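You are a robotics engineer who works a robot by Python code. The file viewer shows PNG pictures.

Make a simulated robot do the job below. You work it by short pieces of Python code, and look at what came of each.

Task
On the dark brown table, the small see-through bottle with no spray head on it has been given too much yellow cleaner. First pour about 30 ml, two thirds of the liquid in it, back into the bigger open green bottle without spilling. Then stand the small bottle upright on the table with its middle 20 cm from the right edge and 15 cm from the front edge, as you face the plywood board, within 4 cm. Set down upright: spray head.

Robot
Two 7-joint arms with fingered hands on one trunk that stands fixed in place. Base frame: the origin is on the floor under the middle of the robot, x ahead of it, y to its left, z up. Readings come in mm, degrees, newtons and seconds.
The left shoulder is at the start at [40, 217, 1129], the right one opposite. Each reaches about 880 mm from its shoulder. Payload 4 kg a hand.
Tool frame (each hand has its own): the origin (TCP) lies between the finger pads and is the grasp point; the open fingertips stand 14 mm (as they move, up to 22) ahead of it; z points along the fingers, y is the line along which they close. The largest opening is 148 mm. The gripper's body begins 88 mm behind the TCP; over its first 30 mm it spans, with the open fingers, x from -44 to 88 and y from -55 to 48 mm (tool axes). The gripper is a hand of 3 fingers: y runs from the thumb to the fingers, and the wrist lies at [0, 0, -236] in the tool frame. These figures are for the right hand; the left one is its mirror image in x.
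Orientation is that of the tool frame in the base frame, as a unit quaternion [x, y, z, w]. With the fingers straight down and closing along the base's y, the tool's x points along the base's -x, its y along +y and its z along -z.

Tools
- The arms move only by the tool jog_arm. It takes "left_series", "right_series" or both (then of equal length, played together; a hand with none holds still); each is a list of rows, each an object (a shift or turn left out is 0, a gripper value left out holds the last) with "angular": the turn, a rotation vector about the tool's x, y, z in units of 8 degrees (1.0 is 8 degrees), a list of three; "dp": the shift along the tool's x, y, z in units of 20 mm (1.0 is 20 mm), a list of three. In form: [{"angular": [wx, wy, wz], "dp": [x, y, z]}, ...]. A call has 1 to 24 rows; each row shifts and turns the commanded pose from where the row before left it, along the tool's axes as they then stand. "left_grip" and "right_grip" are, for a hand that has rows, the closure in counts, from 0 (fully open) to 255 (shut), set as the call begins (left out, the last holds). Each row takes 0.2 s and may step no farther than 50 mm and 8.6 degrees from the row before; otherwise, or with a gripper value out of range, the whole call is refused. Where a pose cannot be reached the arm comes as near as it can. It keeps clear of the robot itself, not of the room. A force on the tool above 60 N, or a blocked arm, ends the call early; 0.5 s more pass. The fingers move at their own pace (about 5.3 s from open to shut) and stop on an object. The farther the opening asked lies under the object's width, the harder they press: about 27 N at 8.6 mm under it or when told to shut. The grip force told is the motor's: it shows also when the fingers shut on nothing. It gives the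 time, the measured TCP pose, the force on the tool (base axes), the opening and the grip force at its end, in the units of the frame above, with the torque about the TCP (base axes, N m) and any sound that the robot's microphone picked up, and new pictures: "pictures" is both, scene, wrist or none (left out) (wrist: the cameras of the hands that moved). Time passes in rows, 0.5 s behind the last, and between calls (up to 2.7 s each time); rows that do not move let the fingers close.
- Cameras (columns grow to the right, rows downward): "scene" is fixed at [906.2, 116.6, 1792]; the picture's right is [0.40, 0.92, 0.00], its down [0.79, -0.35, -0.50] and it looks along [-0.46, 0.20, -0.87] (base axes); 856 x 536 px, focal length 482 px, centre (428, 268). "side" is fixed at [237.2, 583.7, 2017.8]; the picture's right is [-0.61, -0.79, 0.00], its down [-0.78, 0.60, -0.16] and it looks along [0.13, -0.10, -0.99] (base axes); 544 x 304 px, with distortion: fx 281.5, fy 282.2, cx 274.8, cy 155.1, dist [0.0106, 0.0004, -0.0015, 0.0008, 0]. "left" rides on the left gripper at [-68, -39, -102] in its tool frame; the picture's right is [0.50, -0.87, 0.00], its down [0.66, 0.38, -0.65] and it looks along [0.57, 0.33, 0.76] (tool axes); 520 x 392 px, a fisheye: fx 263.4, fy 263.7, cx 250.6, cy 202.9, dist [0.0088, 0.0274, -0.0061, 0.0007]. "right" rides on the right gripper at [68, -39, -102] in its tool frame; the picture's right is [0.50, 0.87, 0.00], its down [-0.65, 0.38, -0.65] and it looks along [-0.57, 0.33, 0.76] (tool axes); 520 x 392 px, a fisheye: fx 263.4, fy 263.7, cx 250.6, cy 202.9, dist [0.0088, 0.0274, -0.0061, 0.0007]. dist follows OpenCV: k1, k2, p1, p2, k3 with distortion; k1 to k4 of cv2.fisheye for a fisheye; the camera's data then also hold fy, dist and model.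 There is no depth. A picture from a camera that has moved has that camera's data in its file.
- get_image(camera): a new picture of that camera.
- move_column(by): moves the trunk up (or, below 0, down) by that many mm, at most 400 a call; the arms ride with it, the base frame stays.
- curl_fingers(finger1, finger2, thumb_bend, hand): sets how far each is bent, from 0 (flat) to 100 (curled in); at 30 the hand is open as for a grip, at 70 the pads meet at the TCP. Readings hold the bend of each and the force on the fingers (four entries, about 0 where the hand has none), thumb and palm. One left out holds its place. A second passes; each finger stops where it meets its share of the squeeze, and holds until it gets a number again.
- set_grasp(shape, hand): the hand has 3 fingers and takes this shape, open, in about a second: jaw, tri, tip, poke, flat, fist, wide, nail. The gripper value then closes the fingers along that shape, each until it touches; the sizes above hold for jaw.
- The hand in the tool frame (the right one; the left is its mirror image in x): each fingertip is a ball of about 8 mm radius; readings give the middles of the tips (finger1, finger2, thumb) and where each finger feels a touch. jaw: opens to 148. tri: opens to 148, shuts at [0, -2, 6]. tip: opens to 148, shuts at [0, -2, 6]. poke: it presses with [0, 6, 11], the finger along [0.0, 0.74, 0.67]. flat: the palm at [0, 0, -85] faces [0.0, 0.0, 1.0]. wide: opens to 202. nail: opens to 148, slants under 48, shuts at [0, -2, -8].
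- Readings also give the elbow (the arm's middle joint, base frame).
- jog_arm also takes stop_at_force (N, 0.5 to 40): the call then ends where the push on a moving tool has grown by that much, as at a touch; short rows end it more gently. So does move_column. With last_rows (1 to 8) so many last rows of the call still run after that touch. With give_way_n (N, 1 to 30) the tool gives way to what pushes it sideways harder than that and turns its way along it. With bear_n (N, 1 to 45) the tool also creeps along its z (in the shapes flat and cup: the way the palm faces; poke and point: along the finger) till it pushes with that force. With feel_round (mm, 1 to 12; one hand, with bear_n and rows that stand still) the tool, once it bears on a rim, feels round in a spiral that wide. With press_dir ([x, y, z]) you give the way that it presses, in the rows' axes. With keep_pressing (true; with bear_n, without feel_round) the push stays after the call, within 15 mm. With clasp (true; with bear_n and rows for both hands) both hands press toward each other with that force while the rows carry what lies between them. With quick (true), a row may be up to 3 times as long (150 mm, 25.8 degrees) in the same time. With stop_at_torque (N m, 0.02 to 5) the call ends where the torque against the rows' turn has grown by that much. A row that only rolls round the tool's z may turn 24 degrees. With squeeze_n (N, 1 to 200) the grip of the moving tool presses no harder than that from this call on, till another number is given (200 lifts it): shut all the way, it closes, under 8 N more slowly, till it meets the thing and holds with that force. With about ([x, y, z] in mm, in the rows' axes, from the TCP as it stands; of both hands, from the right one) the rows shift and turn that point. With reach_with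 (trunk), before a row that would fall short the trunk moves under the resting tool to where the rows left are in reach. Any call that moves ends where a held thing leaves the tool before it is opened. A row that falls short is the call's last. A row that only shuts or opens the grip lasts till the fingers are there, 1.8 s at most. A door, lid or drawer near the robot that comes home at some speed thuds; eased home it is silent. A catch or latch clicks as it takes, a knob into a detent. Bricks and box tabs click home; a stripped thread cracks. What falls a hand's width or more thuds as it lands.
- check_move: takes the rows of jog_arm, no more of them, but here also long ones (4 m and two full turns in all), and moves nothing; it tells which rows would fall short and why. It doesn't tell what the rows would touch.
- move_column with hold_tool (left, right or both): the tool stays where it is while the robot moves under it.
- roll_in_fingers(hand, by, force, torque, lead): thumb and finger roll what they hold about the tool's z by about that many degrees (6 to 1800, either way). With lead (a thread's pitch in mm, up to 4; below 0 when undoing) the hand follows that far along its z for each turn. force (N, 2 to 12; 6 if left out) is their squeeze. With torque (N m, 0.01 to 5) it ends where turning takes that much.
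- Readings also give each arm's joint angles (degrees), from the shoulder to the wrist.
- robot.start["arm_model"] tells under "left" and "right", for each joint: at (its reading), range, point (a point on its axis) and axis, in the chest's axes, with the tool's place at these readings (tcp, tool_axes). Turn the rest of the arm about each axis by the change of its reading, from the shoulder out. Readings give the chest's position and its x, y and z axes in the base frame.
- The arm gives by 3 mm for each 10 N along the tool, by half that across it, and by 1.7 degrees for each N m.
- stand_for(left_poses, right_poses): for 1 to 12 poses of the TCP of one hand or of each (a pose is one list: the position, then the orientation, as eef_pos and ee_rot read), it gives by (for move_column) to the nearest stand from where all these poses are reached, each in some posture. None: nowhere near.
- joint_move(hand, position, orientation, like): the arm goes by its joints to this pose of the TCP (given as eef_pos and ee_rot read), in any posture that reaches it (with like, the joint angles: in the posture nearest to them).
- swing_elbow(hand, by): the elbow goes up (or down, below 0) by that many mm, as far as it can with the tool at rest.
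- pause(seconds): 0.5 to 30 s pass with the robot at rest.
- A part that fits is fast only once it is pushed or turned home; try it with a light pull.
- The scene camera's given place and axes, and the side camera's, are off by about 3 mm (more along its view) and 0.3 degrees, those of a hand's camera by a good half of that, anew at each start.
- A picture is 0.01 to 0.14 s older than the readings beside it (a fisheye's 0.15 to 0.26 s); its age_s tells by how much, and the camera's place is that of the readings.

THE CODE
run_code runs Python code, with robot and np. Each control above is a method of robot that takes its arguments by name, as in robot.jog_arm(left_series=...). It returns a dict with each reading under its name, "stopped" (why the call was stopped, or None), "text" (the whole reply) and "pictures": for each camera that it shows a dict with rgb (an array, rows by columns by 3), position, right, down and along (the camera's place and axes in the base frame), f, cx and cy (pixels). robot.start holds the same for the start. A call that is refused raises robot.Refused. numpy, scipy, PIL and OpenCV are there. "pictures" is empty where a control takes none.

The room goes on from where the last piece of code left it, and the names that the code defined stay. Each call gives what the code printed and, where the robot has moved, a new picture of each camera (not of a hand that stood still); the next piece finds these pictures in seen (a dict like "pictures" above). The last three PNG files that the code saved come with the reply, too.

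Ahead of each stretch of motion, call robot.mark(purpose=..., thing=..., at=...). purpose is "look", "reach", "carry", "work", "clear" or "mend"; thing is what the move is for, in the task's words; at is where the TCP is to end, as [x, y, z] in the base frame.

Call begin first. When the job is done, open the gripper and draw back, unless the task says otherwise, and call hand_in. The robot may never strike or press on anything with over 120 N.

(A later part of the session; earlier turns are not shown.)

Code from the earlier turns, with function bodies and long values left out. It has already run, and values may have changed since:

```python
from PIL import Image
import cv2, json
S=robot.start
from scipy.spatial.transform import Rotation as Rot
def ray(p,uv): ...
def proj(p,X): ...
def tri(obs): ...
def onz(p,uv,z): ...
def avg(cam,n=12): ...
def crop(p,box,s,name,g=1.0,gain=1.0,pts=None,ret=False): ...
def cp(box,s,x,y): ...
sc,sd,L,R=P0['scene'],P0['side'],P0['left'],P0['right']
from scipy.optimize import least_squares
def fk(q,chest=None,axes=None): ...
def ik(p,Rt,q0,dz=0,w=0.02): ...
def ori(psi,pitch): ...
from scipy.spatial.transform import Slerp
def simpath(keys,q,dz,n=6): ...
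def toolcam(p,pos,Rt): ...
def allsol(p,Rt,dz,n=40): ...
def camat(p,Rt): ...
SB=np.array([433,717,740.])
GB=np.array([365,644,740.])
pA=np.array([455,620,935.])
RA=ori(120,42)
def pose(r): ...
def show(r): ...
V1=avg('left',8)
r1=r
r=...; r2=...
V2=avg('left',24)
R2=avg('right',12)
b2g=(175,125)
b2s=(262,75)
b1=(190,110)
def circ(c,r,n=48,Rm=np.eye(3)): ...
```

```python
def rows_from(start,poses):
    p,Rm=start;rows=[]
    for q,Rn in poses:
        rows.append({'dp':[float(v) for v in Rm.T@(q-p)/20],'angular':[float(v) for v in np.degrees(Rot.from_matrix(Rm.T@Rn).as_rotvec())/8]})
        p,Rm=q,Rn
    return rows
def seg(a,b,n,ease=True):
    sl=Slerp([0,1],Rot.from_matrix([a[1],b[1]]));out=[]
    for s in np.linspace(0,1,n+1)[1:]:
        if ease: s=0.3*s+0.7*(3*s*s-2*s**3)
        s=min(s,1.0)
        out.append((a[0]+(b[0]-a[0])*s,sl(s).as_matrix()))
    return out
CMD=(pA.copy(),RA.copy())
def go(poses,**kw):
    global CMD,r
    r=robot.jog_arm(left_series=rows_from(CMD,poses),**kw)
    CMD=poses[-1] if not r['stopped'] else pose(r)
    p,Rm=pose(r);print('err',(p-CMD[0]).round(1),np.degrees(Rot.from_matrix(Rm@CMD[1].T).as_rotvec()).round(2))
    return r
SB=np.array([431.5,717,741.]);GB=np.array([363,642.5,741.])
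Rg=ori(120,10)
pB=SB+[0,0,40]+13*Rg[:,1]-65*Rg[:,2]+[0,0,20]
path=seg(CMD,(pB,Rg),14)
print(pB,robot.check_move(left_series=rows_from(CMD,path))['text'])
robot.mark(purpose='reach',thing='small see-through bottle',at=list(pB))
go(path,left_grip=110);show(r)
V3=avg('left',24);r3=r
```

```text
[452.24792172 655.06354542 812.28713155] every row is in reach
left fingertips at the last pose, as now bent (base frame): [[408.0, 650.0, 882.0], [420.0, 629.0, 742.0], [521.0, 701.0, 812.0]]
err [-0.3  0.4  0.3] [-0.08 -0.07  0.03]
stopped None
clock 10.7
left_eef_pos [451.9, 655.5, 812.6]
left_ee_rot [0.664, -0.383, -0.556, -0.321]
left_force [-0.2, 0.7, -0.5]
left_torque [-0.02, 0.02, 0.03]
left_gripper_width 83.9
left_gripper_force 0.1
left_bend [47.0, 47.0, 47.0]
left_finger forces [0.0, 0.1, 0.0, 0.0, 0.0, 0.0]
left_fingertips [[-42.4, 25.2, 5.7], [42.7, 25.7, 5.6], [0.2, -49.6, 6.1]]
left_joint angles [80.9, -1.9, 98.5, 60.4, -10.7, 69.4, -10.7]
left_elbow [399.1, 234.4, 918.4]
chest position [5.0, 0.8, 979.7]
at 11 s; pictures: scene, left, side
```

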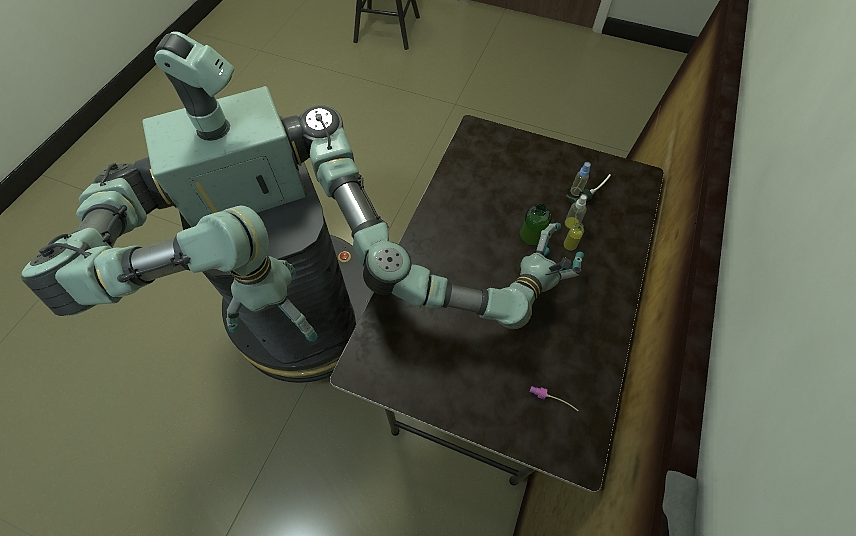

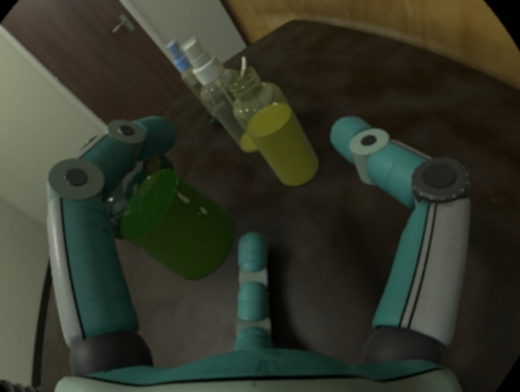

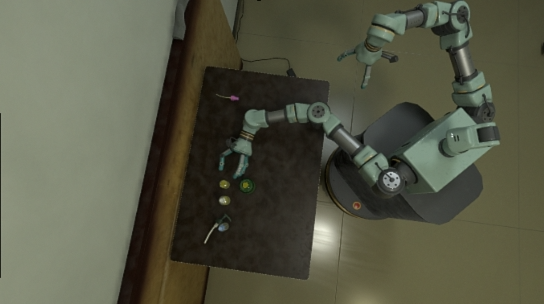

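```python
Lt=toolcam(V3,*pose(r3));print(Lt['position'].round(2),Lt['right'].round(4),Lt['along'].round(4))
Ln=dict(Lt);Ln['position']=np.array([-68.5,-38.0,-102])
print(proj(Ln,[[-43.3,25,6],[43.3,25,6],[0,-50,6]]))
for uv,o in (((421,117),-8),((438,179),-10),((368,140),-8),((440,177),-10),((403,350),-11)):
    d=ray(Ln,uv);print(uv,(Ln['position']+d*(o-Ln['position'][0])/d[0]).round(1))
def rect(p,C,up,hw,h0,h1,s,name=None,g=0.65,gain=1.2,grid=10):
    # resample picture on the plane through C spanned by 'up' and the side direction
    up=np.array(up,float);v=C-p['position'];side=np.cross(v,up);side/=np.linalg.norm(side)
    xs=np.arange(-hw,hw,1/s);hs=np.arange(h1,h0,-1/s)
    X=C+xs[None,:,None]*side+hs[:,None,None]*up
    uv=proj(p,X.reshape(-1,3)).reshape(len(hs),len(xs),2).astype(np.float32)
    a=cv2.remap(p.get('f32',p['rgb']).astype(np.float32),uv[...,0],uv[...,1],cv2.INTER_CUBIC)
    a=(255*np.clip(a*gain/255,0,1)**g).astype(np.uint8).copy()
    for x in range(-(hw//grid)*grid,hw,grid):
        for hh in range((h0//grid+1)*grid,h1,grid):
            cv2.circle(a,(int((x+hw)*s),int((h1-hh)*s)),1,(255,60,60),-1)
            if x==0: cv2.putText(a,str(hh),(2,int((h1-hh)*s)+4),0,.45,(255,255,255))
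    if name: Image.fromarray(a).save(name)
    return a
Image.fromarray(np.hstack([rect(V3,SB,[0,0,1],30,-25,105,8),rect(R2,SB,[0,0,1],30,-25,105,8)])).save('a.png')
crop(V3,(220,55,330,195),7,'b.png',0.7,1.3)
R3=avg('right',8);crop(R3,(380,170,520,330),6,'c.png',0.6,1.3)
```

```text
[ -65.84  -39.13 -102.97] [ 0.5012 -0.8653 -0.0009] [0.5653 0.3267 0.7574]
[[161.12706599 138.77326925]
 [252.83473851 245.02246437]
 [345.24492309 138.74404731]]
(421, 117) [ -8.  -80.9 -14.3]
(438, 179) [-10.  -66.7 -49.5]
(368, 140) [ -8.  -56.2 -14.2]
(440, 177) [-10.  -67.6 -49.1]
(403, 350) [-11.  -39.5 -89.7]
at 11 s; pictures: a.png, b.png, c.png
```

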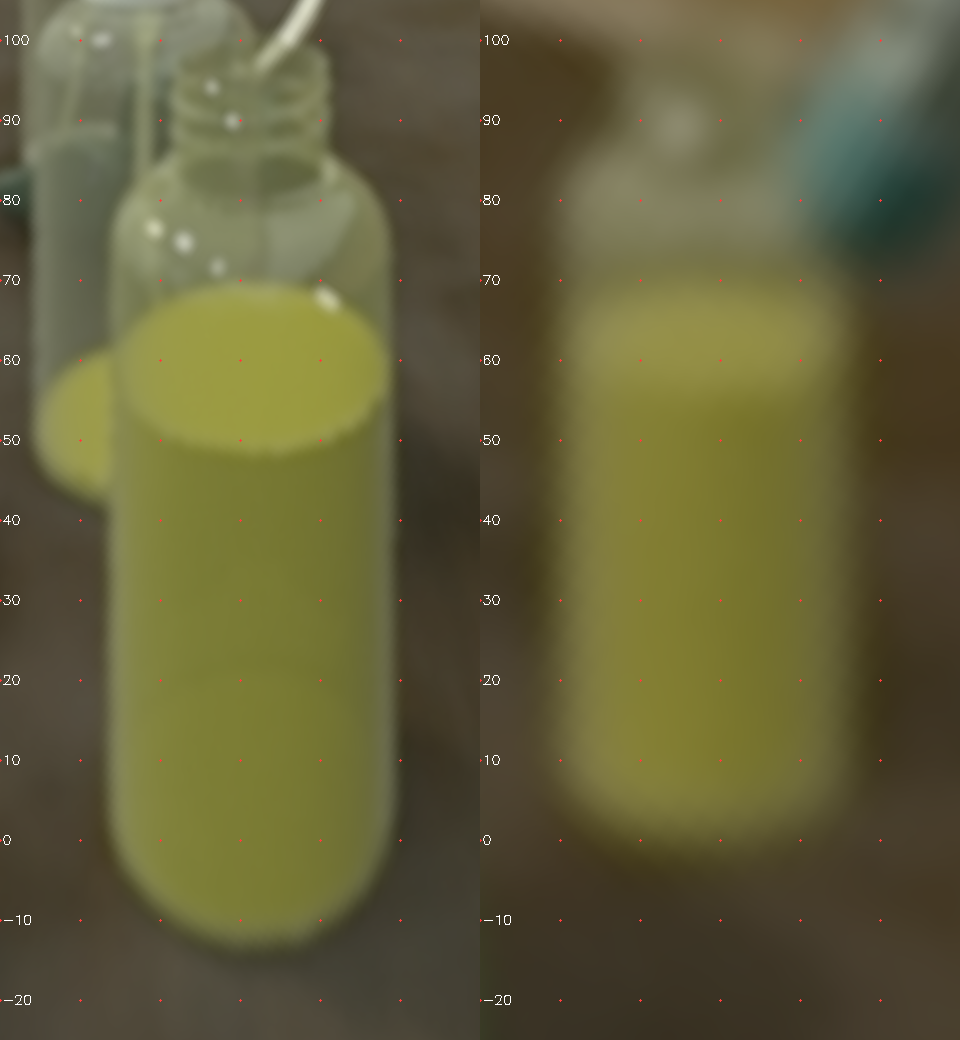

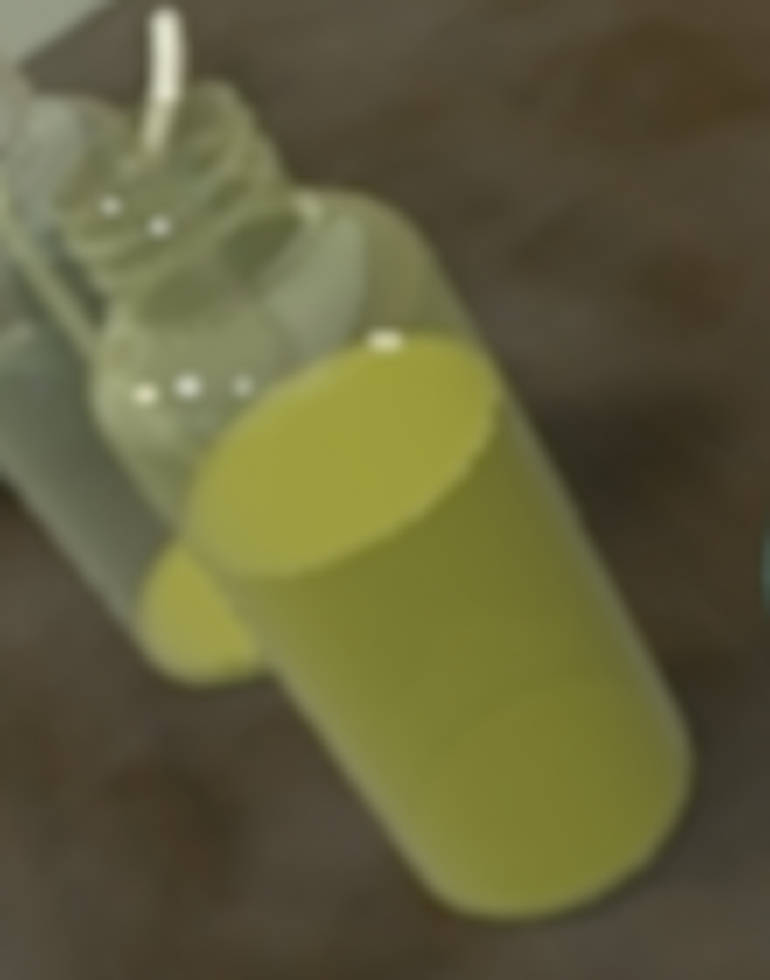

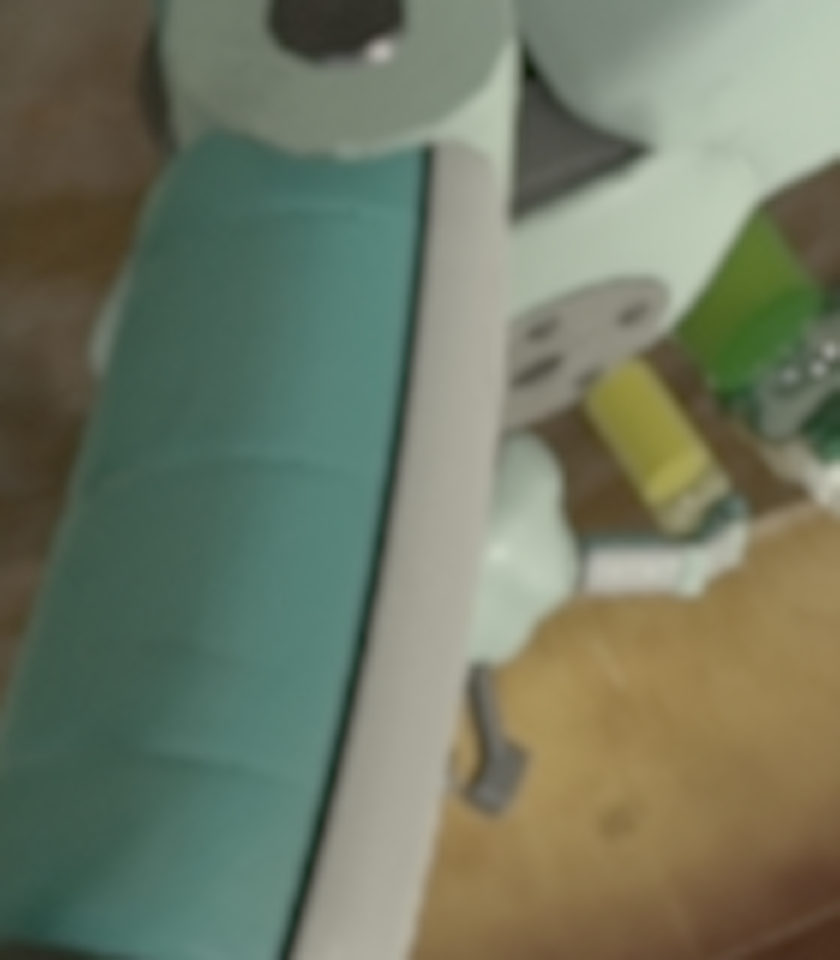

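```python
from scipy.ndimage import map_coordinates
NOM=dict(Lt);NOM['position']=np.array([-67.55,-39,-102.])
al=np.array([0.5666,0.3271,0.7563]);al/=np.linalg.norm(al);ri=np.array([0.5,-0.8660,0]);NOM['along']=al;NOM['right']=ri;NOM['down']=np.cross(al,ri)
def samp(img,uv): return map_coordinates(img,[uv[...,1],uv[...,0]],order=3,mode='nearest')
def tipedges(V,rr):
    f=V['f32'];img=(f[...,1]+f[...,2])/2
    out=[]
    for dirv in ([-.866,.5,0],[.866,.5,0],[0,-1,0]):
        c=np.array(dirv)*rr+[0,0,6];u0=proj(NOM,c)+[2.5,-1]
        back=proj(NOM,c+[0,0,-10]+np.array(dirv)*(3 if rr<70 else 0))-proj(NOM,c);a0=np.arctan2(-back[1],-back[0])
        rp=8/np.linalg.norm(c-NOM['position'])*268
        for a in a0+np.radians(np.linspace(-70,70,15)):
            d=np.array([np.cos(a),np.sin(a)]);ts=np.arange(rp-5,rp+6,.1);v=samp(img,u0+ts[:,None]*d);g=-np.gradient(v);i=np.argmax(g)
            out.append((c,u0+ts[i]*d))
    return out
E=tipedges(V3,50)+tipedges(V1,82)[15:30]+tipedges(V2,82)[15:]
def res(x):
    c=dict(NOM);c['position']=NOM['position']+x[:3]
    return np.array([np.linalg.norm(np.cross(ray(c,uv),C-c['position']))-x[3] for C,uv in E])
s=least_squares(res,[0,0,0,8],loss='soft_l1',f_scale=.2);print(s.x,np.round(s.fun,1))
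crop(V3,(100,90,440,290),3,'a.png',0.7,pts=[e[1] for e in E[:45]])
HE=dict(NOM);HE['position']=NOM['position']+s.x[:3]
def axes(p): return np.stack([p['right'],p['down'],p['along']],1)
def bestpose(V,rr,cmd=None):
    p,Rm=pose(rr);Rc=Rot.from_matrix(axes(V)@axes(NOM).T).as_matrix();pc=V['position']-Rc@NOM['position']
    ps=[p,pc];Rs=[Rm,Rc]
    if cmd is not None: ps.append(cmd[0]);Rs.append(cmd[1])
    return np.mean(ps,0),Rot.from_matrix(Rs).mean().as_matrix()
def mk(V,ps):
    q=dict(V);q['position']=ps[0]+ps[1]@HE['position']
    for k in('right','down','along'):q[k]=ps[1]@HE[k]
    q['pose']=ps;return q
W0=mk(L,bestpose(L,S));W1=mk(V1,bestpose(V1,r1));W2=mk(V2,bestpose(V2,r2));W3=mk(V3,bestpose(V3,r3,CMD))
for W in (W0,W1,W2,W3):print(W['pose'][0].round(1),W['position'].round(1))
Image.fromarray(np.hstack([rect(W3,GB,[0,0,1],45,-35,135,6,g=.55),rect(R2,GB,[0,0,1],45,-35,135,6,g=.55)])).save('b.png')
```

```text
[2.7472148  1.66797598 5.20233386 9.07696418] [ 0.4  0.8  1.   1.2  1.1  1.4  1.5  1.3  1.2  1.2  1.6 -0.6 -0.4  2.1  1.7 -0.3  0.  -0.  -0.   0.2  0.3  0.7  0.8  0.8  0.9  1.1 -1.2 -1.3 -1.6
 -1.1 -1.4 -1.2 -1.  -1.  -1.  -0.9 -0.9 -0.6 -0.5 -0.5 -0.2 -0.1  0.1  0.2  0.4  0.1  0.2  0.3  0.4  1.  -0.8 -1.3 -0.9 -0.9 -0.9 -0.8 -1.1 -1.3
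 -0.6  5.5 -0.   0.1  0.1  0.3  0.5  0.4 -0.4 -0.9 -0.9 -1.1 -1.1 -1.2 -1.3 -1.4 -1.5  0.2  0.3  0.2  0.2  0.3  0.3  0.2  0.3  0.3  0.1  0.2 -0.
 -0.2 -0.3 -0.4]
[ 164.1  588.1 1145.8] [ 229.   551.1 1242.7]
[ 455.3  619.3 1085.3] [ 501.8  613.4 1198.3]
[454.1 619.5 937. ] [ 500.7  613.6 1050. ]
[452.3 655.1 812. ] [526.6 601.  892.7]
at 11 s; pictures: a.png, b.png
```

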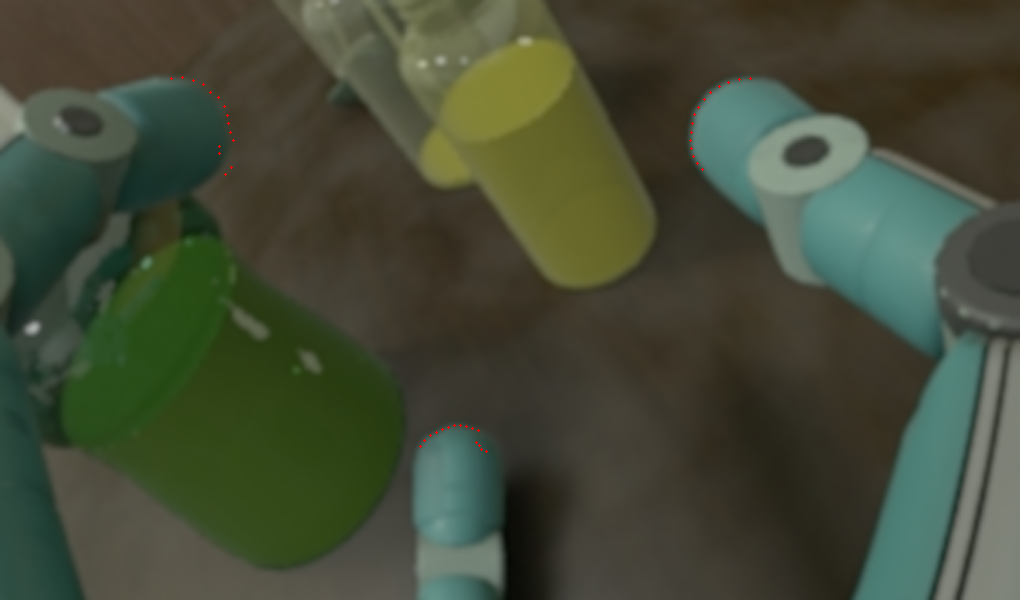

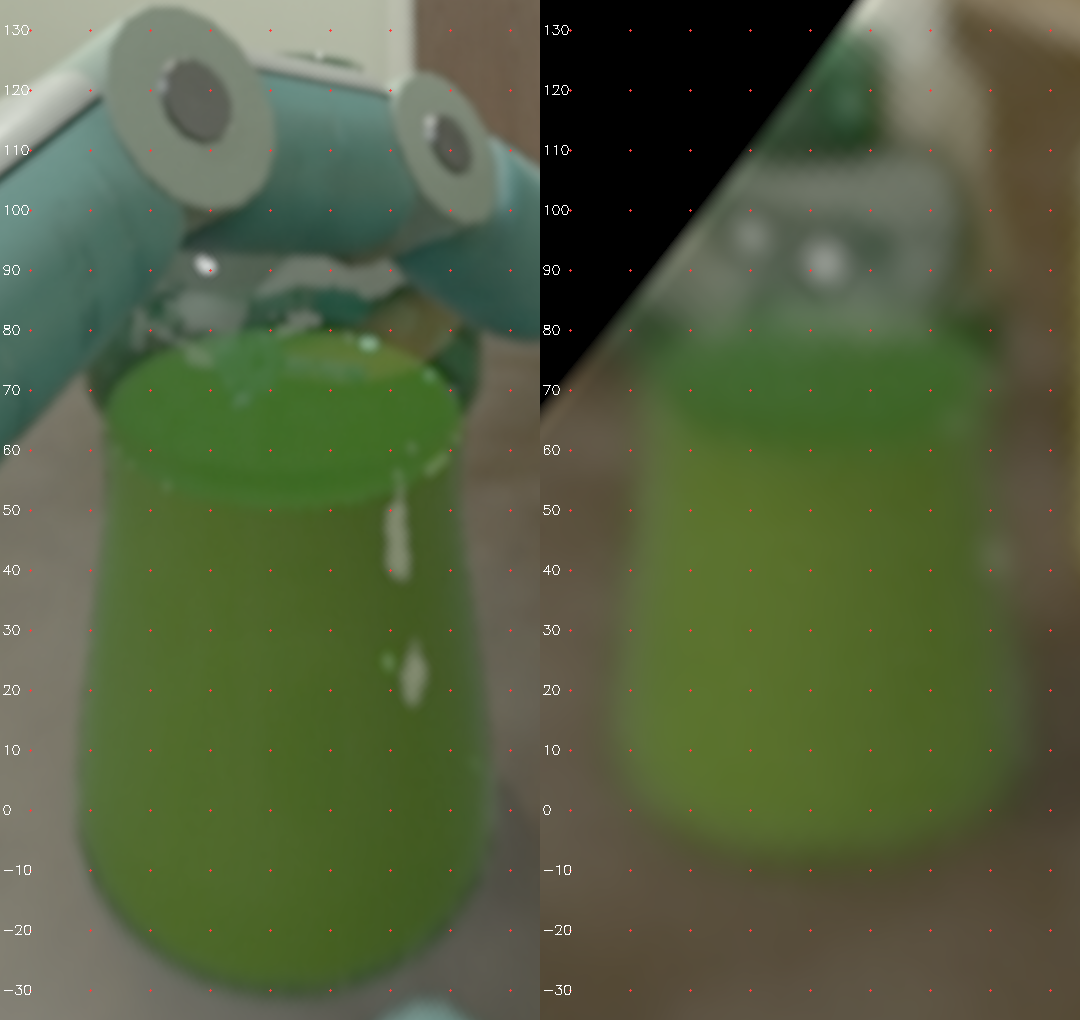

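```python
def ray(p,uv):
    uv=np.array(uv,float).reshape(-1,2);x=(uv[:,0]-p['cx'])/p['f'];y=(uv[:,1]-p['cy'])/p.get('fy',p['f']);m=p.get('model')
    if m=='fisheye':
        td=np.hypot(x,y)+1e-12;th=td.copy();k=p['dist']
        for i in range(12): th=th-(th*(1+k[0]*th**2+k[1]*th**4+k[2]*th**6+k[3]*th**8)-td)/(1+3*k[0]*th**2+5*k[1]*th**4+7*k[2]*th**6+9*k[3]*th**8)
        c=np.stack([x/td*np.sin(th),y/td*np.sin(th),np.cos(th)],1)
    else:
        if m=='radial':
            n=cv2.undistortPoints(np.stack([x,y],1).reshape(-1,1,2),np.eye(3),np.array(p['dist'])).reshape(-1,2);x,y=n.T
        c=np.stack([x,y,np.ones_like(x)],1)
    d=c@axes(p).T;d/=np.linalg.norm(d,axis=1,keepdims=True);return d.squeeze()
s=least_squares(lambda x:np.r_[res(x),x[:3]/1.5*.5],[-.5,1,.1,8],loss='soft_l1',f_scale=.3);print(s.x,np.round(s.fun,1))
HE=dict(NOM);HE['position']=NOM['position']-1.2*NOM['right']
Ws=[mk(V,W['pose']) for V,W in zip((L,V1,V2,V3),(W0,W1,W2,W3))]
gx,gy=np.meshgrid(np.arange(0,800,1.5),np.arange(300,1100,1.5))
def top(W,z):
    X=np.stack([gx,gy,0*gx+z],-1).reshape(-1,3);uv=proj(W,X).reshape(*gx.shape,2).astype(np.float32)
    return cv2.remap(W['f32'].astype(np.float32),uv[...,0],uv[...,1],cv2.INTER_CUBIC)
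TP=[top(W,741) for W in Ws]+[top(sc,741)]
def hp(a):
    g=np.log(a.mean(2)+5);return (cv2.GaussianBlur(g,(0,0),1.2)-cv2.GaussianBlur(g,(0,0),7)).astype(np.float32)
H=[hp(a) for a in TP]
def ok(a): return (a.max()<115)and(a.min()>8)and((a[...,1]-a[...,0]).max()<4)and((a[...,0]-a[...,2]).max()<24)
M=[];AW=Ws+[sc]
for i,j in ((1,0),(1,2),(2,3),(1,3),(2,0),(1,4)):
    n=0;ds=[]
    for yy in range(30,gx.shape[0]-30,14):
        for xx in range(30,gx.shape[1]-30,14):
            X=np.array([gx[yy,xx],gy[yy,xx],741.]);d=X[:2]-[528,35];u_,v_=(d[0]-d[1])*.7071,(d[0]+d[1])*.7071
            if not(-850<u_<-50 and 50<v_<550):continue
            if not(ok(TP[i][yy-20:yy+21,xx-20:xx+21])and ok(TP[j][yy-22:yy+23,xx-22:xx+23])):continue
            c=cv2.matchTemplate(H[j][yy-25:yy+26,xx-25:xx+26],H[i][yy-15:yy+16,xx-15:xx+16],cv2.TM_CCOEFF_NORMED)
            a,b=np.unravel_index(c.argmax(),c.shape)
            if c.max()<.75 or not(0<a<20 and 0<b<20):continue
            dy=a-10+.5*(c[a-1,b]-c[a+1,b])/(c[a-1,b]-2*c[a,b]+c[a+1,b]);dx=b-10+.5*(c[a,b-1]-c[a,b+1])/(c[a,b-1]-2*c[a,b]+c[a,b+1])
            M.append((i,j,proj(AW[i],X),proj(AW[j],X+[dx*1.5,dy*1.5,0])));ds.append([dx*1.5,dy*1.5])
    print(i,j,len(ds),np.mean(ds,0).round(2) if ds else '',np.std(ds,0).round(2) if ds else '')
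Image.fromarray((255*(np.clip(np.vstack([np.hstack(TP[:2]),np.hstack(TP[2:4])]),0,255)/255)**.6).astype(np.uint8)).save('a.png')
```

```text
[2.7092202  1.69969506 5.08470923 9.02250145] [ 0.5  0.8  1.   1.2  1.1  1.4  1.4  1.3  1.1  1.2  1.6 -0.6 -0.4  2.1  1.7 -0.3  0.  -0.  -0.   0.2  0.3  0.7  0.7  0.8  0.9  1.  -1.3 -1.4 -1.7
 -1.1 -1.3 -1.1 -0.9 -0.9 -0.9 -0.9 -0.9 -0.5 -0.5 -0.4 -0.2 -0.1  0.1  0.2  0.4  0.2  0.2  0.3  0.4  1.  -0.8 -1.4 -1.  -1.  -1.  -0.9 -1.1 -1.3
 -0.7  5.5  0.   0.2  0.1  0.3  0.4  0.4 -0.4 -1.  -0.9 -1.2 -1.2 -1.2 -1.3 -1.5 -1.5  0.3  0.3  0.3  0.3  0.3  0.3  0.2  0.3  0.4  0.2  0.2 -0.
 -0.1 -0.2 -0.3  0.9  0.6  1.7]
code14:22: RuntimeWarning: invalid value encountered in log
  g=np.log(a.mean(2)+5);return (cv2.GaussianBlur(g,(0,0),1.2)-cv2.GaussianBlur(g,(0,0),7)).astype(np.float32)
1 0 103 [11.65 -0.88] [0.96 0.81]
1 2 145 [-1.12 -0.21] [1.25 1.07]
2 3 4 [-4.24 11.9 ] [0.58 0.87]
1 3 3 [-3.87 12.9 ] [0.16 0.95]
2 0 63 [13.04 -1.32] [0.87 1.28]
1 4 178 [6.97 6.4 ] [4.25 2.54]
at 11 s; pictures: a.png
```

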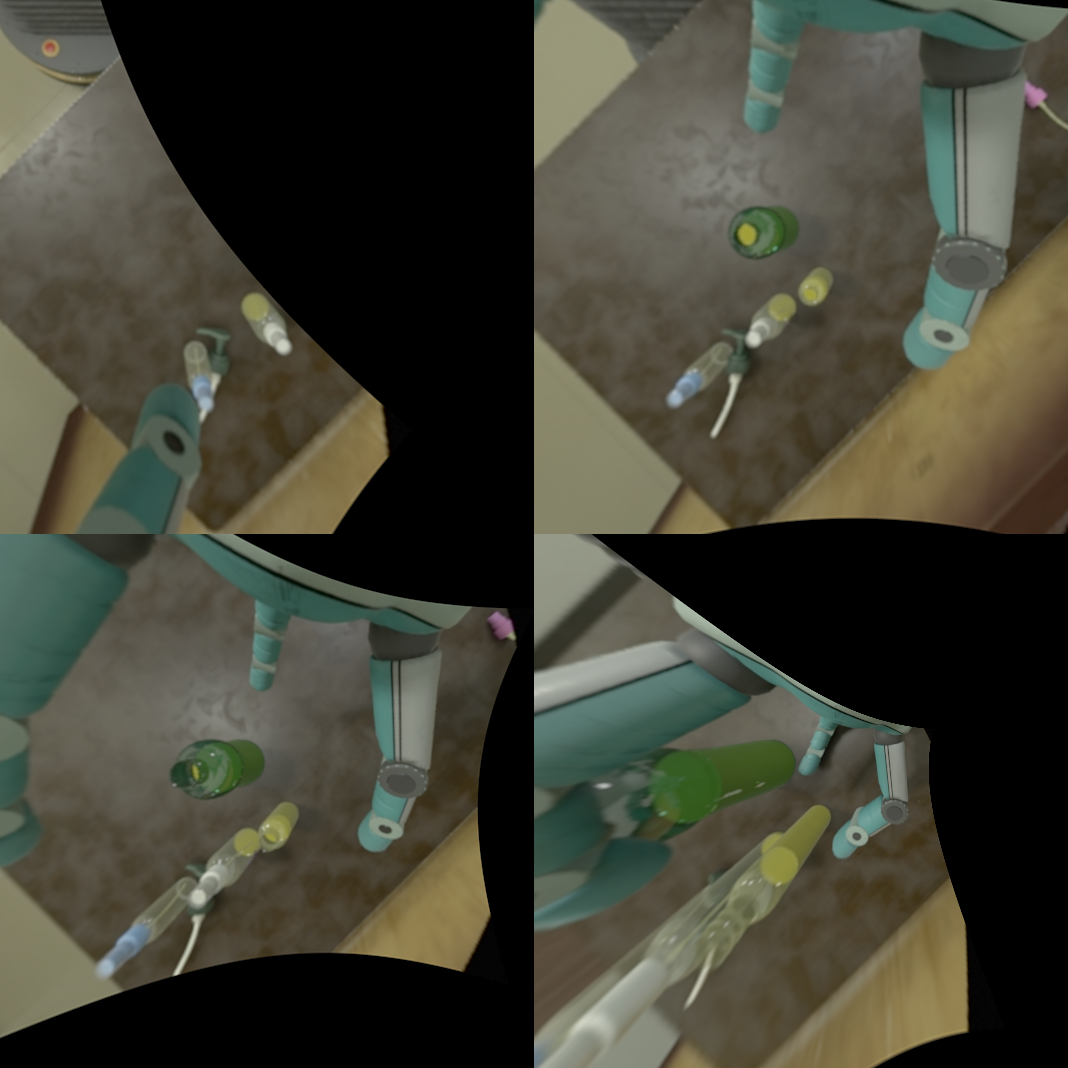

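```python
def hp(a):
    g=np.log(np.maximum(a.mean(2),0)+5);return (cv2.GaussianBlur(g,(0,0),1.2)-cv2.GaussianBlur(g,(0,0),7)).astype(np.float32)
def ok(a): return (a.max()<125)and(a.min()>5)and((a[...,1]-a[...,0]).max()<6)and((a[...,0]-a[...,2]).max()<26)
def matches(AW,pairs,z):
    TP=[top(W,z) for W in AW];H=[hp(a) for a in TP];M=[]
    for i,j in pairs:
        A=[];B=[];ds=[]
        for yy in range(30,gx.shape[0]-30,14):
            for xx in range(30,gx.shape[1]-30,14):
                X=np.array([gx[yy,xx],gy[yy,xx],z]);d=X[:2]-[528,35];u_,v_=(d[0]-d[1])*.7071,(d[0]+d[1])*.7071
                if not(-850<u_<-50 and 50<v_<550):continue
                if not(ok(TP[i][yy-18:yy+19,xx-18:xx+19])and ok(TP[j][yy-19:yy+20,xx-19:xx+20])):continue
                c=cv2.matchTemplate(H[j][yy-25:yy+26,xx-25:xx+26],H[i][yy-15:yy+16,xx-15:xx+16],cv2.TM_CCOEFF_NORMED)
                a,b=np.unravel_index(c.argmax(),c.shape)
                if c.max()<.75 or not(0<a<20 and 0<b<20):continue
                dy=a-10+.5*(c[a-1,b]-c[a+1,b])/(c[a-1,b]-2*c[a,b]+c[a+1,b]);dx=b-10+.5*(c[a,b-1]-c[a,b+1])/(c[a,b-1]-2*c[a,b]+c[a,b+1])
                A.append(proj(AW[i],X));B.append(proj(AW[j],X+[dx*1.5,dy*1.5,0]));ds.append([dx*1.5,dy*1.5])
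        if len(ds)>1: M.append((i,j,np.array(A),np.array(B)));print(i,j,len(ds),np.mean(ds,0).round(2),np.std(ds,0).round(2))
    return M
def adj(p,dt,dr):
    q=dict(p);q['position']=p['position']+dt;Q=Rot.from_rotvec(np.radians(dr)).as_matrix()
    for k in('right','down','along'):q[k]=Q@p[k]
    return q
VS=[L,V1,V2,V3];PS=[W['pose'] for W in Ws];FX=[sc,sd,R,R2]
def cams(x):
    global HE
    HE=adj(NOM,x[1:4],x[4:7]);out=[]
    for i,p in enumerate(FX): out.append(adj(p,x[7+6*i:10+6*i],x[10+6*i:13+6*i]))
    for i,(V,ps) in enumerate(zip(VS,PS)):
        o=7+6*(len(FX)+i);out.append(mk(V,(ps[0]+x[o:o+3],Rot.from_rotvec(np.radians(x[o+3:o+6])).as_matrix()@ps[1])))
    return out
def BA(M,x0):
    sig=np.r_[[1.5]*3,[.2]*3,([3]*3+[.3]*3)*2,([1.7]*3+[.2]*3)*2,([.5]*3+[.08]*3)*len(VS)]
    def f(x):
        C=cams(x);o=[]
        for i,j,A,B in M:
            e=(onz(C[i],A,x[0])-onz(C[j],B,x[0]))[:,:2].ravel()/(1.5 if min(i,j)<4 else 0.8);o.append(e/(1+e*e/4)**.25)
        return np.r_[np.concatenate(o),x[1:]/sig,(proj(HE,[0,0,6])[0]-253.0)/.7]
    s=least_squares(f,x0,x_scale=np.r_[1,sig]);cov=np.linalg.inv(s.jac.T@s.jac)
    print('z',s.x[0],'sd',np.sqrt(np.diag(cov))[:7].round(2),'rms',np.sqrt(np.mean(s.fun**2)));print(s.x[1:].reshape(-1,6).round(2));return s.x
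x=np.r_[750.,np.zeros(6*9)]
pairs=[(5,4),(5,6),(6,7),(5,7),(6,4),(4,7),(5,0),(4,0),(5,1),(0,1),(2,0),(3,0),(2,5),(2,3)]
M=matches(cams(x),pairs,x[0]);x=BA(M,x)
M=matches(cams(x),pairs,x[0]);x=BA(M,x);C=cams(x);XB=x
```

```text
5 4 133 [ 3.78 -3.07] [1.05 0.83]
5 6 186 [ 1.01 -0.83] [0.58 0.59]
6 7 21 [0.58 1.69] [0.54 0.71]
5 7 40 [1.06 1.35] [0.83 1.13]
6 4 95 [ 2.43 -2.24] [0.86 0.7 ]
4 7 18 [-1.6   5.96] [1.14 1.24]
5 0 222 [7.74 2.21] [2.47 1.68]
4 0 132 [5.84 5.97] [1.05 1.09]
5 1 211 [-1.22 -2.63] [1.51 1.06]
0 1 400 [-8.35 -4.49] [1.12 0.87]
2 0 181 [10.15  7.1 ] [1.31 1.1 ]
3 0 77 [7.69 3.63] [1.24 1.35]
2 5 42 [3.92 3.61] [1.86 3.23]
2 3 58 [1.83 2.88] [0.87 0.49]
z 749.6912466892954 sd [0.83 0.55 0.4  0.68 0.06 0.05 0.07] rms 0.44563666136337854
[[ 1.01  1.85  0.49  0.12  0.16  0.1 ]
 [-2.11 -5.34  0.28  0.13  0.02  0.31]
 [-1.09 -0.25 -1.32  0.   -0.16  0.09]
 [ 1.26  1.86  0.34 -0.02 -0.18 -0.17]
 [ 2.1   0.83 -0.19 -0.09 -0.   -0.12]
 [-0.04 -0.36  0.76  0.04 -0.09 -0.03]
 [ 0.25  0.09 -1.07 -0.02 -0.05 -0.04]
 [ 0.07  0.29  0.27  0.02 -0.03 -0.  ]
 [-0.48 -0.1   0.06 -0.07 -0.04  0.01]]
5 4 136 [-0.   -0.02] [0.44 0.5 ]
5 6 186 [-0.03 -0.  ] [0.44 0.5 ]
6 7 20 [-0.06 -0.09] [0.13 0.7 ]
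5 7 40 [-0.03 -0.05] [0.47 0.45]
6 4 92 [ 0.01 -0.02] [0.58 0.55]
4 7 19 [-0.06 -0.15] [0.74 0.84]
5 0 228 [ 0.08 -0.03] [0.59 0.61]
4 0 130 [-0.02 -0.16] [0.45 0.36]
5 1 208 [-0.03 -0.03] [0.4  0.42]
0 1 398 [-0.08 -0.06] [0.33 0.45]
2 0 183 [ 0.05 -0.01] [0.61 0.67]
3 0 76 [-0.01 -0.  ] [0.86 0.7 ]
2 5 41 [0.11 0.01] [0.84 1.18]
2 3 61 [-0.07  0.  ] [0.71 0.47]
z 749.6302032188935 sd [0.83 0.55 0.39 0.68 0.06 0.05 0.07] rms 0.4078930594766616
[[ 1.06  1.79  0.6   0.11  0.16  0.09]
 [-1.94 -5.18  0.17  0.13  0.02  0.32]
 [-0.69 -0.27 -1.37  0.01 -0.14  0.1 ]
 [ 0.21  2.08  0.76 -0.06 -0.24 -0.23]
 [ 2.23  0.73  0.09 -0.11  0.01 -0.1 ]
 [-0.02 -0.41  0.75  0.03 -0.09 -0.02]
 [ 0.28  0.06 -1.03 -0.03 -0.05 -0.03]
 [ 0.08  0.28  0.29  0.02 -0.04  0.  ]
 [-0.48 -0.02 -0.05 -0.07 -0.02  0.01]]
at 11 s; pictures: none, as the robot has not moved
```

```python
ZT=750.
Csc,Csd,CR,CR2,W0,W1,W2,W3=C
print(tri([(W2,cp(b2g,10,205,358)),(W1,cp(b1,8,512,568)),(Csc,cp((505,185),12,440,265)),(CR,cp((440,150),11,490,525)),(Csd,cp((190,165),10,553,202))]))
print(onz(W2,cp(b2s,14,590,690),753),onz(W2,cp(b2g,10,690,520),755))
# liquid surface of small bottle in W3
b3=(220,55)
uv=np.array([cp(b3,7,*q) for q in [(430,335),(480,355),(500,395),(478,447),(420,510),(350,555),(270,578),(210,555),(190,510),(215,455),(280,395)]])
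uv2=np.array([cp(b2s,14,*q) for q in [(450,675),(560,640),(640,550),(672,440),(340,650)]])
def fitcirc(obs,x0):
    def f(x): return np.concatenate([np.linalg.norm(np.atleast_2d(onz(W,u,x[2]))[:,:2]-x[:2],axis=1)-x[3] for W,u in obs])
    s=least_squares(f,x0);return s.x.round(2),s.fun.round(1)
print(fitcirc([(W3,uv),(W2,uv2)],[432,715,805,16]))
for z in (800,803,806,809): print(z,onz(W3,uv,z).mean(0))
SB=np.array([434.5,714.,ZT]);GB=np.array([365,642.,ZT])
Image.fromarray(np.hstack([rect(W,SB,[0,0,1],25,-60,130,6) for W in (W3,W2,CR2,Csc)])).save('a.png')
Image.fromarray(np.hstack([rect(W,GB,[0,0,1],40,-70,160,4,g=.55) for W in (W3,W2,CR2,Csc)])).save('b.png')
```

```text
(array([366.76893233, 640.26420156, 863.49988454]), [array([-0.2, -0.1]), array([-0.3, -0.5]), array([-0.5,  1.2]), array([0.7, 0.3]), array([-0. ,  0.1])])
[434.47363569 712.67872276 753.        ] [367.15349308 640.45106464 755.        ]
(array([434.26, 712.72, 803.89,  16.02]), array([ 0.8,  0.2,  0.3, -0.3, -0.4,  0. ,  0.3, -0.5,  0. , -0.1, -0.7,  0.5,  0. , -0.6, -0.1,  0.6]))
800 [431.53372182 716.25448807 800.        ]
803 [434.57527328 712.50814335 803.        ]
806 [437.61682474 708.76179864 806.        ]
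809 [440.6583762  705.01545392 809.        ]
at 11 s; pictures: a.png, b.png
```

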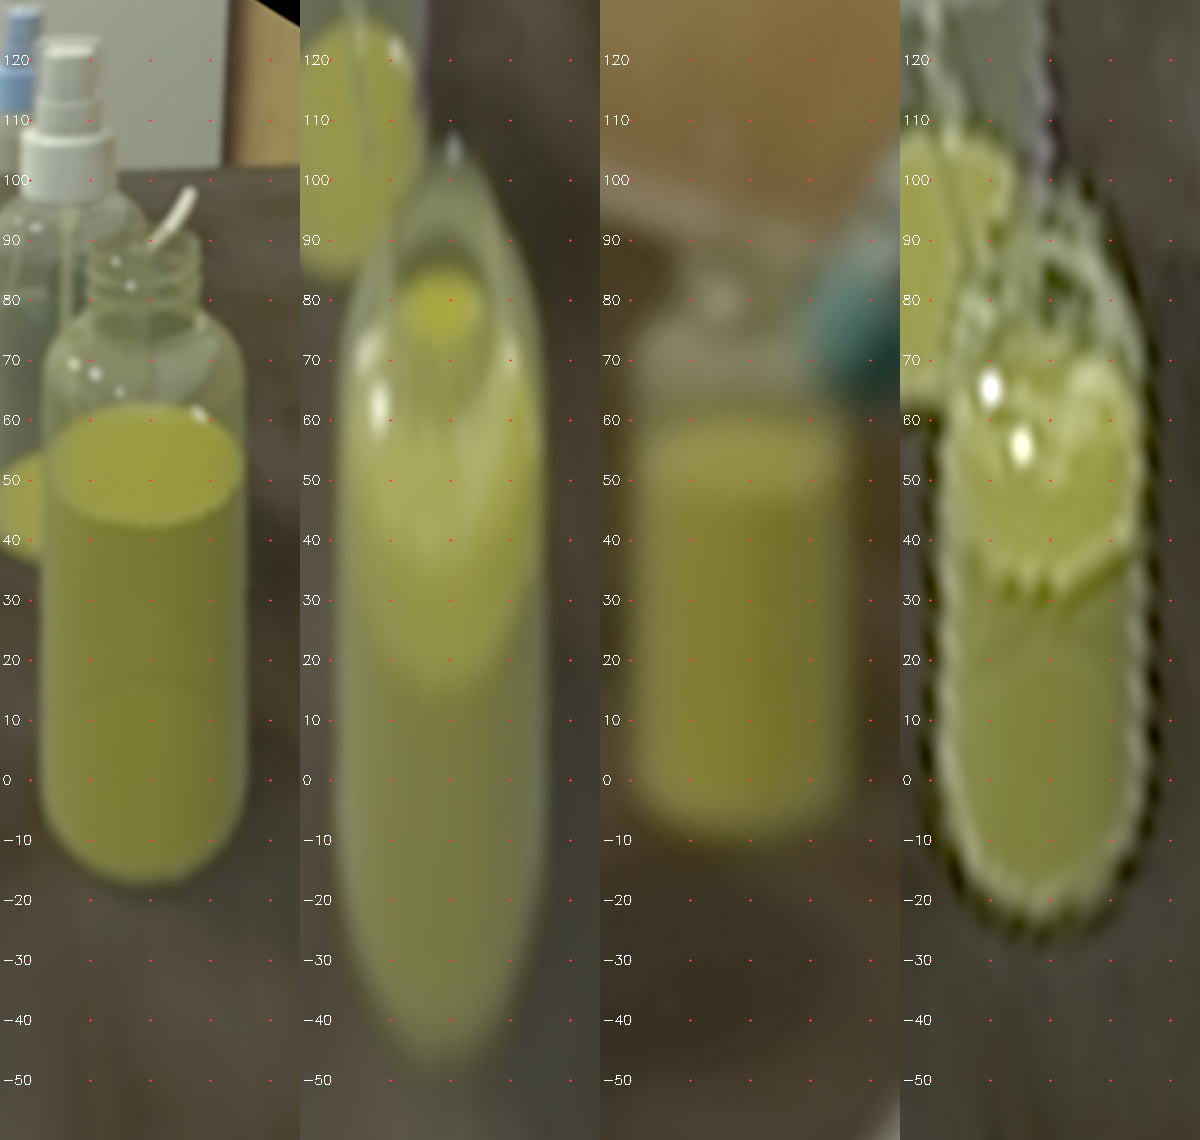

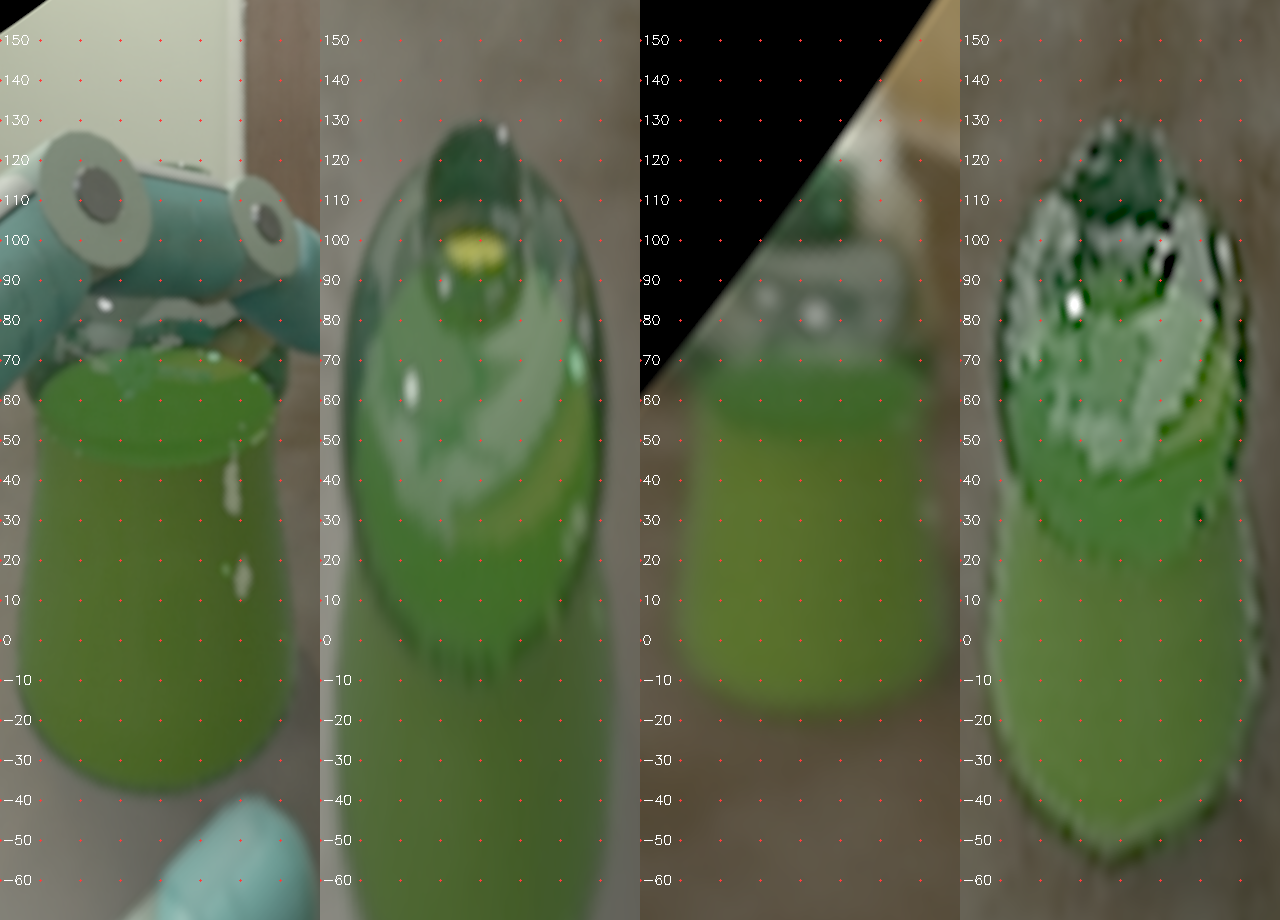

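```python
SB=np.array([434.3,712.7,ZT]);GB=np.array([366.8,640.3,ZT])
a=rect(W3,SB,[0,0,1],24,50,100,20,grid=5,g=.8,gain=1.7);Image.fromarray(a).save('a.png')
# small bottle profile (inner)
hs=np.arange(1.25,89,.5)
def rin(h): return np.interp(h,[0,3,66,69,72,74.5,76.5,77.5,89],[14.5,16.2,16.2,15.7,14.2,11.8,9,7.8,7.8])
def vol(th,head=0):
    t=np.radians(th);rr=rin(hs);lev=-7.8+((89-hs)*np.cos(t)+head)/np.sin(t);c=np.clip(lev/rr,-1,1)
    return np.sum(rr**2*(np.arccos(-c)+c*np.sqrt(1-c*c)))*.5/1000
print('start',np.sum(np.pi*rin(hs[hs<53.7])**2)*.5/1000)
print([(t,round(vol(t),1)) for t in (66,70,72,74,76,78,80,82,84,86,87,88,89,90,92)])
gp=np.array([(0,34),(10,34),(55,29.5),(70,32.5),(78,32),(86,29),(93,24),(98,17),(100,12.5),(113.5,12.5)])
gh=np.arange(0,113.6,.25);gr=np.interp(gh,gp[:,0],gp[:,1]);gh=np.r_[gh,np.arange(100,113.6,.25)];gr=np.r_[gr,np.full(55,10.5)]
def dgreen(X):
    rr=np.linalg.norm(X[:,:2]-GB[:2],axis=1);h=X[:,2]-ZT
    d=np.hypot(rr[:,None]-gr,h[:,None]-gh).min(1);return np.where((h<100)&(rr<np.interp(h,gp[:,0],gp[:,1])),-d,d)
def finger(rr,dirv):
    b=np.array([33,-97.]);t=np.array([rr,6.]);d=np.linalg.norm(t-b);a=np.arctan2(*(t-b))+np.arccos(d/116.5);k=b+58*np.array([np.sin(a),np.cos(a)])
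    P=np.r_[np.linspace(b,k,10),np.linspace(k,t,12)];rad=np.r_[np.full(10,13),np.linspace(13,11,8),np.linspace(11,9,4)]
    return P[:,:1]*np.array(dirv)+P[:,1:]*np.array([0,0,1]),rad
D1,D2,D3=[-.866,.5,0],[.866,.5,0],[0,-1,0]
PIT=15;HG=49
upT=np.array([-np.cos(np.radians(PIT)),0,-np.sin(np.radians(PIT))]);baseT=np.array([0,-17,5.])-HG*upT
def pourpose(psi,th,lip,sgn=1):
    h=np.array([np.cos(np.radians(psi)),np.sin(np.radians(psi)),0]);Rm=Rot.from_rotvec(sgn*h*np.radians(th)).as_matrix()@ori(psi,PIT)
    return lip-Rm@(baseT+89*upT+np.array([0,-7.8*sgn,0])),Rm
e2=np.cross(upT,[0,1,0]);Bm=np.stack([[0,1,0],e2,upT],1)
def clear(ps):
    o=[]
    for rr,d in ((16,D1),(16,D2),(42,D3)):
        P,rad=finger(rr,d);o.append((dgreen(P@ps[1].T+ps[0])-rad).min())
    B=np.concatenate([circ(baseT+h*upT,rin(h)+(1.8 if h>78 else 1),36,Bm) for h in np.arange(0,89.1,1)])
    o.append(dgreen(B@ps[1].T+ps[0]).min());return np.round(o,1)
for sgn in (1,-1):
    pd=-sgn*ori(90,0)[:,1]
    for th,back,up in ((45,6,22),(60,4,13),(70,3,8),(76,3,6),(82,3,5),(88,3,5)):
        print(sgn,th,clear(pourpose(90,th,GB+[0,0,113.5+up]-back*pd,sgn)))
Rg=ori(120,PIT);pg=SB-Rg@baseT;print(pg,clear((pg,Rg)),clear((pg+5*Rg[:,1],Rg)))
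P,rad=finger(16,D2);print('knuckle',((P@Rg.T+pg)[:,2]-rad).min()-ZT)
P,rad=finger(50,D2);print('knuckle now',((P@CMD[1].T+CMD[0])[:,2]-rad).min()-ZT)
```

```text
start 43.1724665589933
[(66, np.float64(52.8)), (70, np.float64(49.5)), (72, np.float64(47.3)), (74, np.float64(44.5)), (76, np.float64(41.0)), (78, np.float64(37.0)), (80, np.float64(32.8)), (82, np.float64(28.6)), (84, np.float64(24.3)), (86, np.float64(20.1)), (87, np.float64(18.0)), (88, np.float64(16.0)), (89, np.float64(14.0)), (90, np.float64(12.1)), (92, np.float64(8.6))]
1 45 [ 35.4  42.3 -12.9   2.1]
1 60 [ 32.7  46.4 -11.1   1.9]
1 70 [30.6 47.1 -7.6  1.9]
1 76 [30.1 47.3 -4.4  1.8]
1 82 [30.3 47.8 -0.9  1.8]
1 88 [31.4 48.8  2.8  2.9]
-1 45 [-10.1  -7.4  39.2   2.1]
-1 60 [-12.6   2.3  38.8   1.9]
-1 70 [-15.7   8.7  37.8   1.9]
-1 76 [-16.9  12.9  37.9   1.8]
-1 82 [-16.8  17.   38.3   1.8]
-1 88 [-16.2  21.2  39.4   2.9]
[421.9923827  700.01741848 800.29409523] [15.7 12.9 83.8 47.8] [11.3  8.3 78.9 43. ]
knuckle 6.269377870908329
knuckle now 0.9287606659897847
at 11 s; pictures: a.png
```

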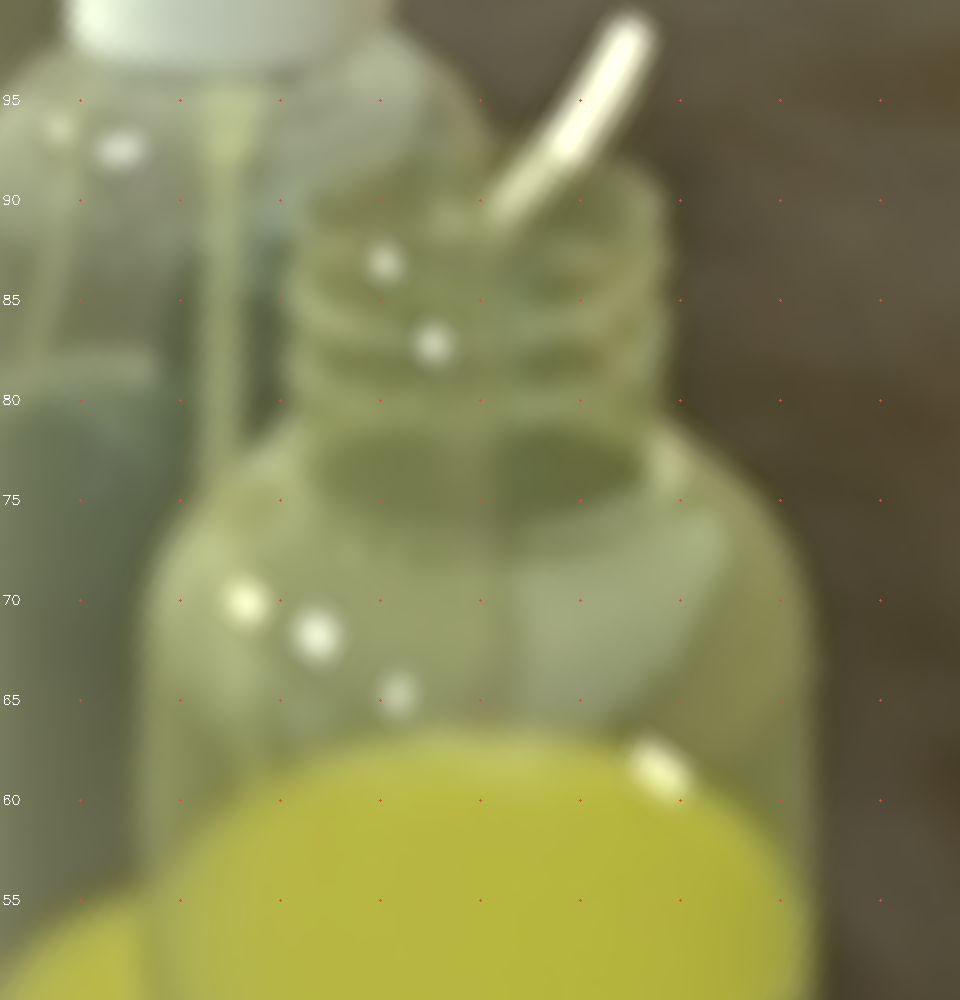

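```python
PIT=16;HG=48
upT=np.array([-np.cos(np.radians(PIT)),0,-np.sin(np.radians(PIT))]);baseT=np.array([0,-17.5,5.])-HG*upT
Rg=ori(121,PIT);pg=SB-Rg@baseT
robot.mark(purpose='reach',thing='small see-through bottle',at=list(pg))
r=robot.curl_fingers(finger1=64.5,finger2=64.5,thumb_bend=44.5,hand='left');show(r)
V4=avg('left',16);r4=r
crop(V4,(0,0,520,392),2,'a.png',0.7)
```

```text
stopped None
clock 11.9
left_eef_pos [451.7, 655.6, 812.6]
left_ee_rot [0.664, -0.383, -0.556, -0.321]
left_force [-0.3, 0.7, -0.5]
left_torque [-0.02, 0.02, -0.01]
left_gripper_width 53.3
left_gripper_force 0.0
left_bend [64.0, 64.0, 45.0]
left_finger forces [0.0, 0.0, 0.0, 0.0, 0.1, 0.0]
left_fingertips [[-16.5, 10.1, 5.5], [16.8, 9.3, 6.7], [0.1, -55.7, 6.1]]
left_joint angles [80.9, -1.8, 98.5, 60.4, -10.7, 69.4, -10.7]
left_elbow [402.4, 235.9, 918.7]
chest position [5.0, 0.9, 979.7]
at 12 s; pictures: scene, left, side, a.png
```

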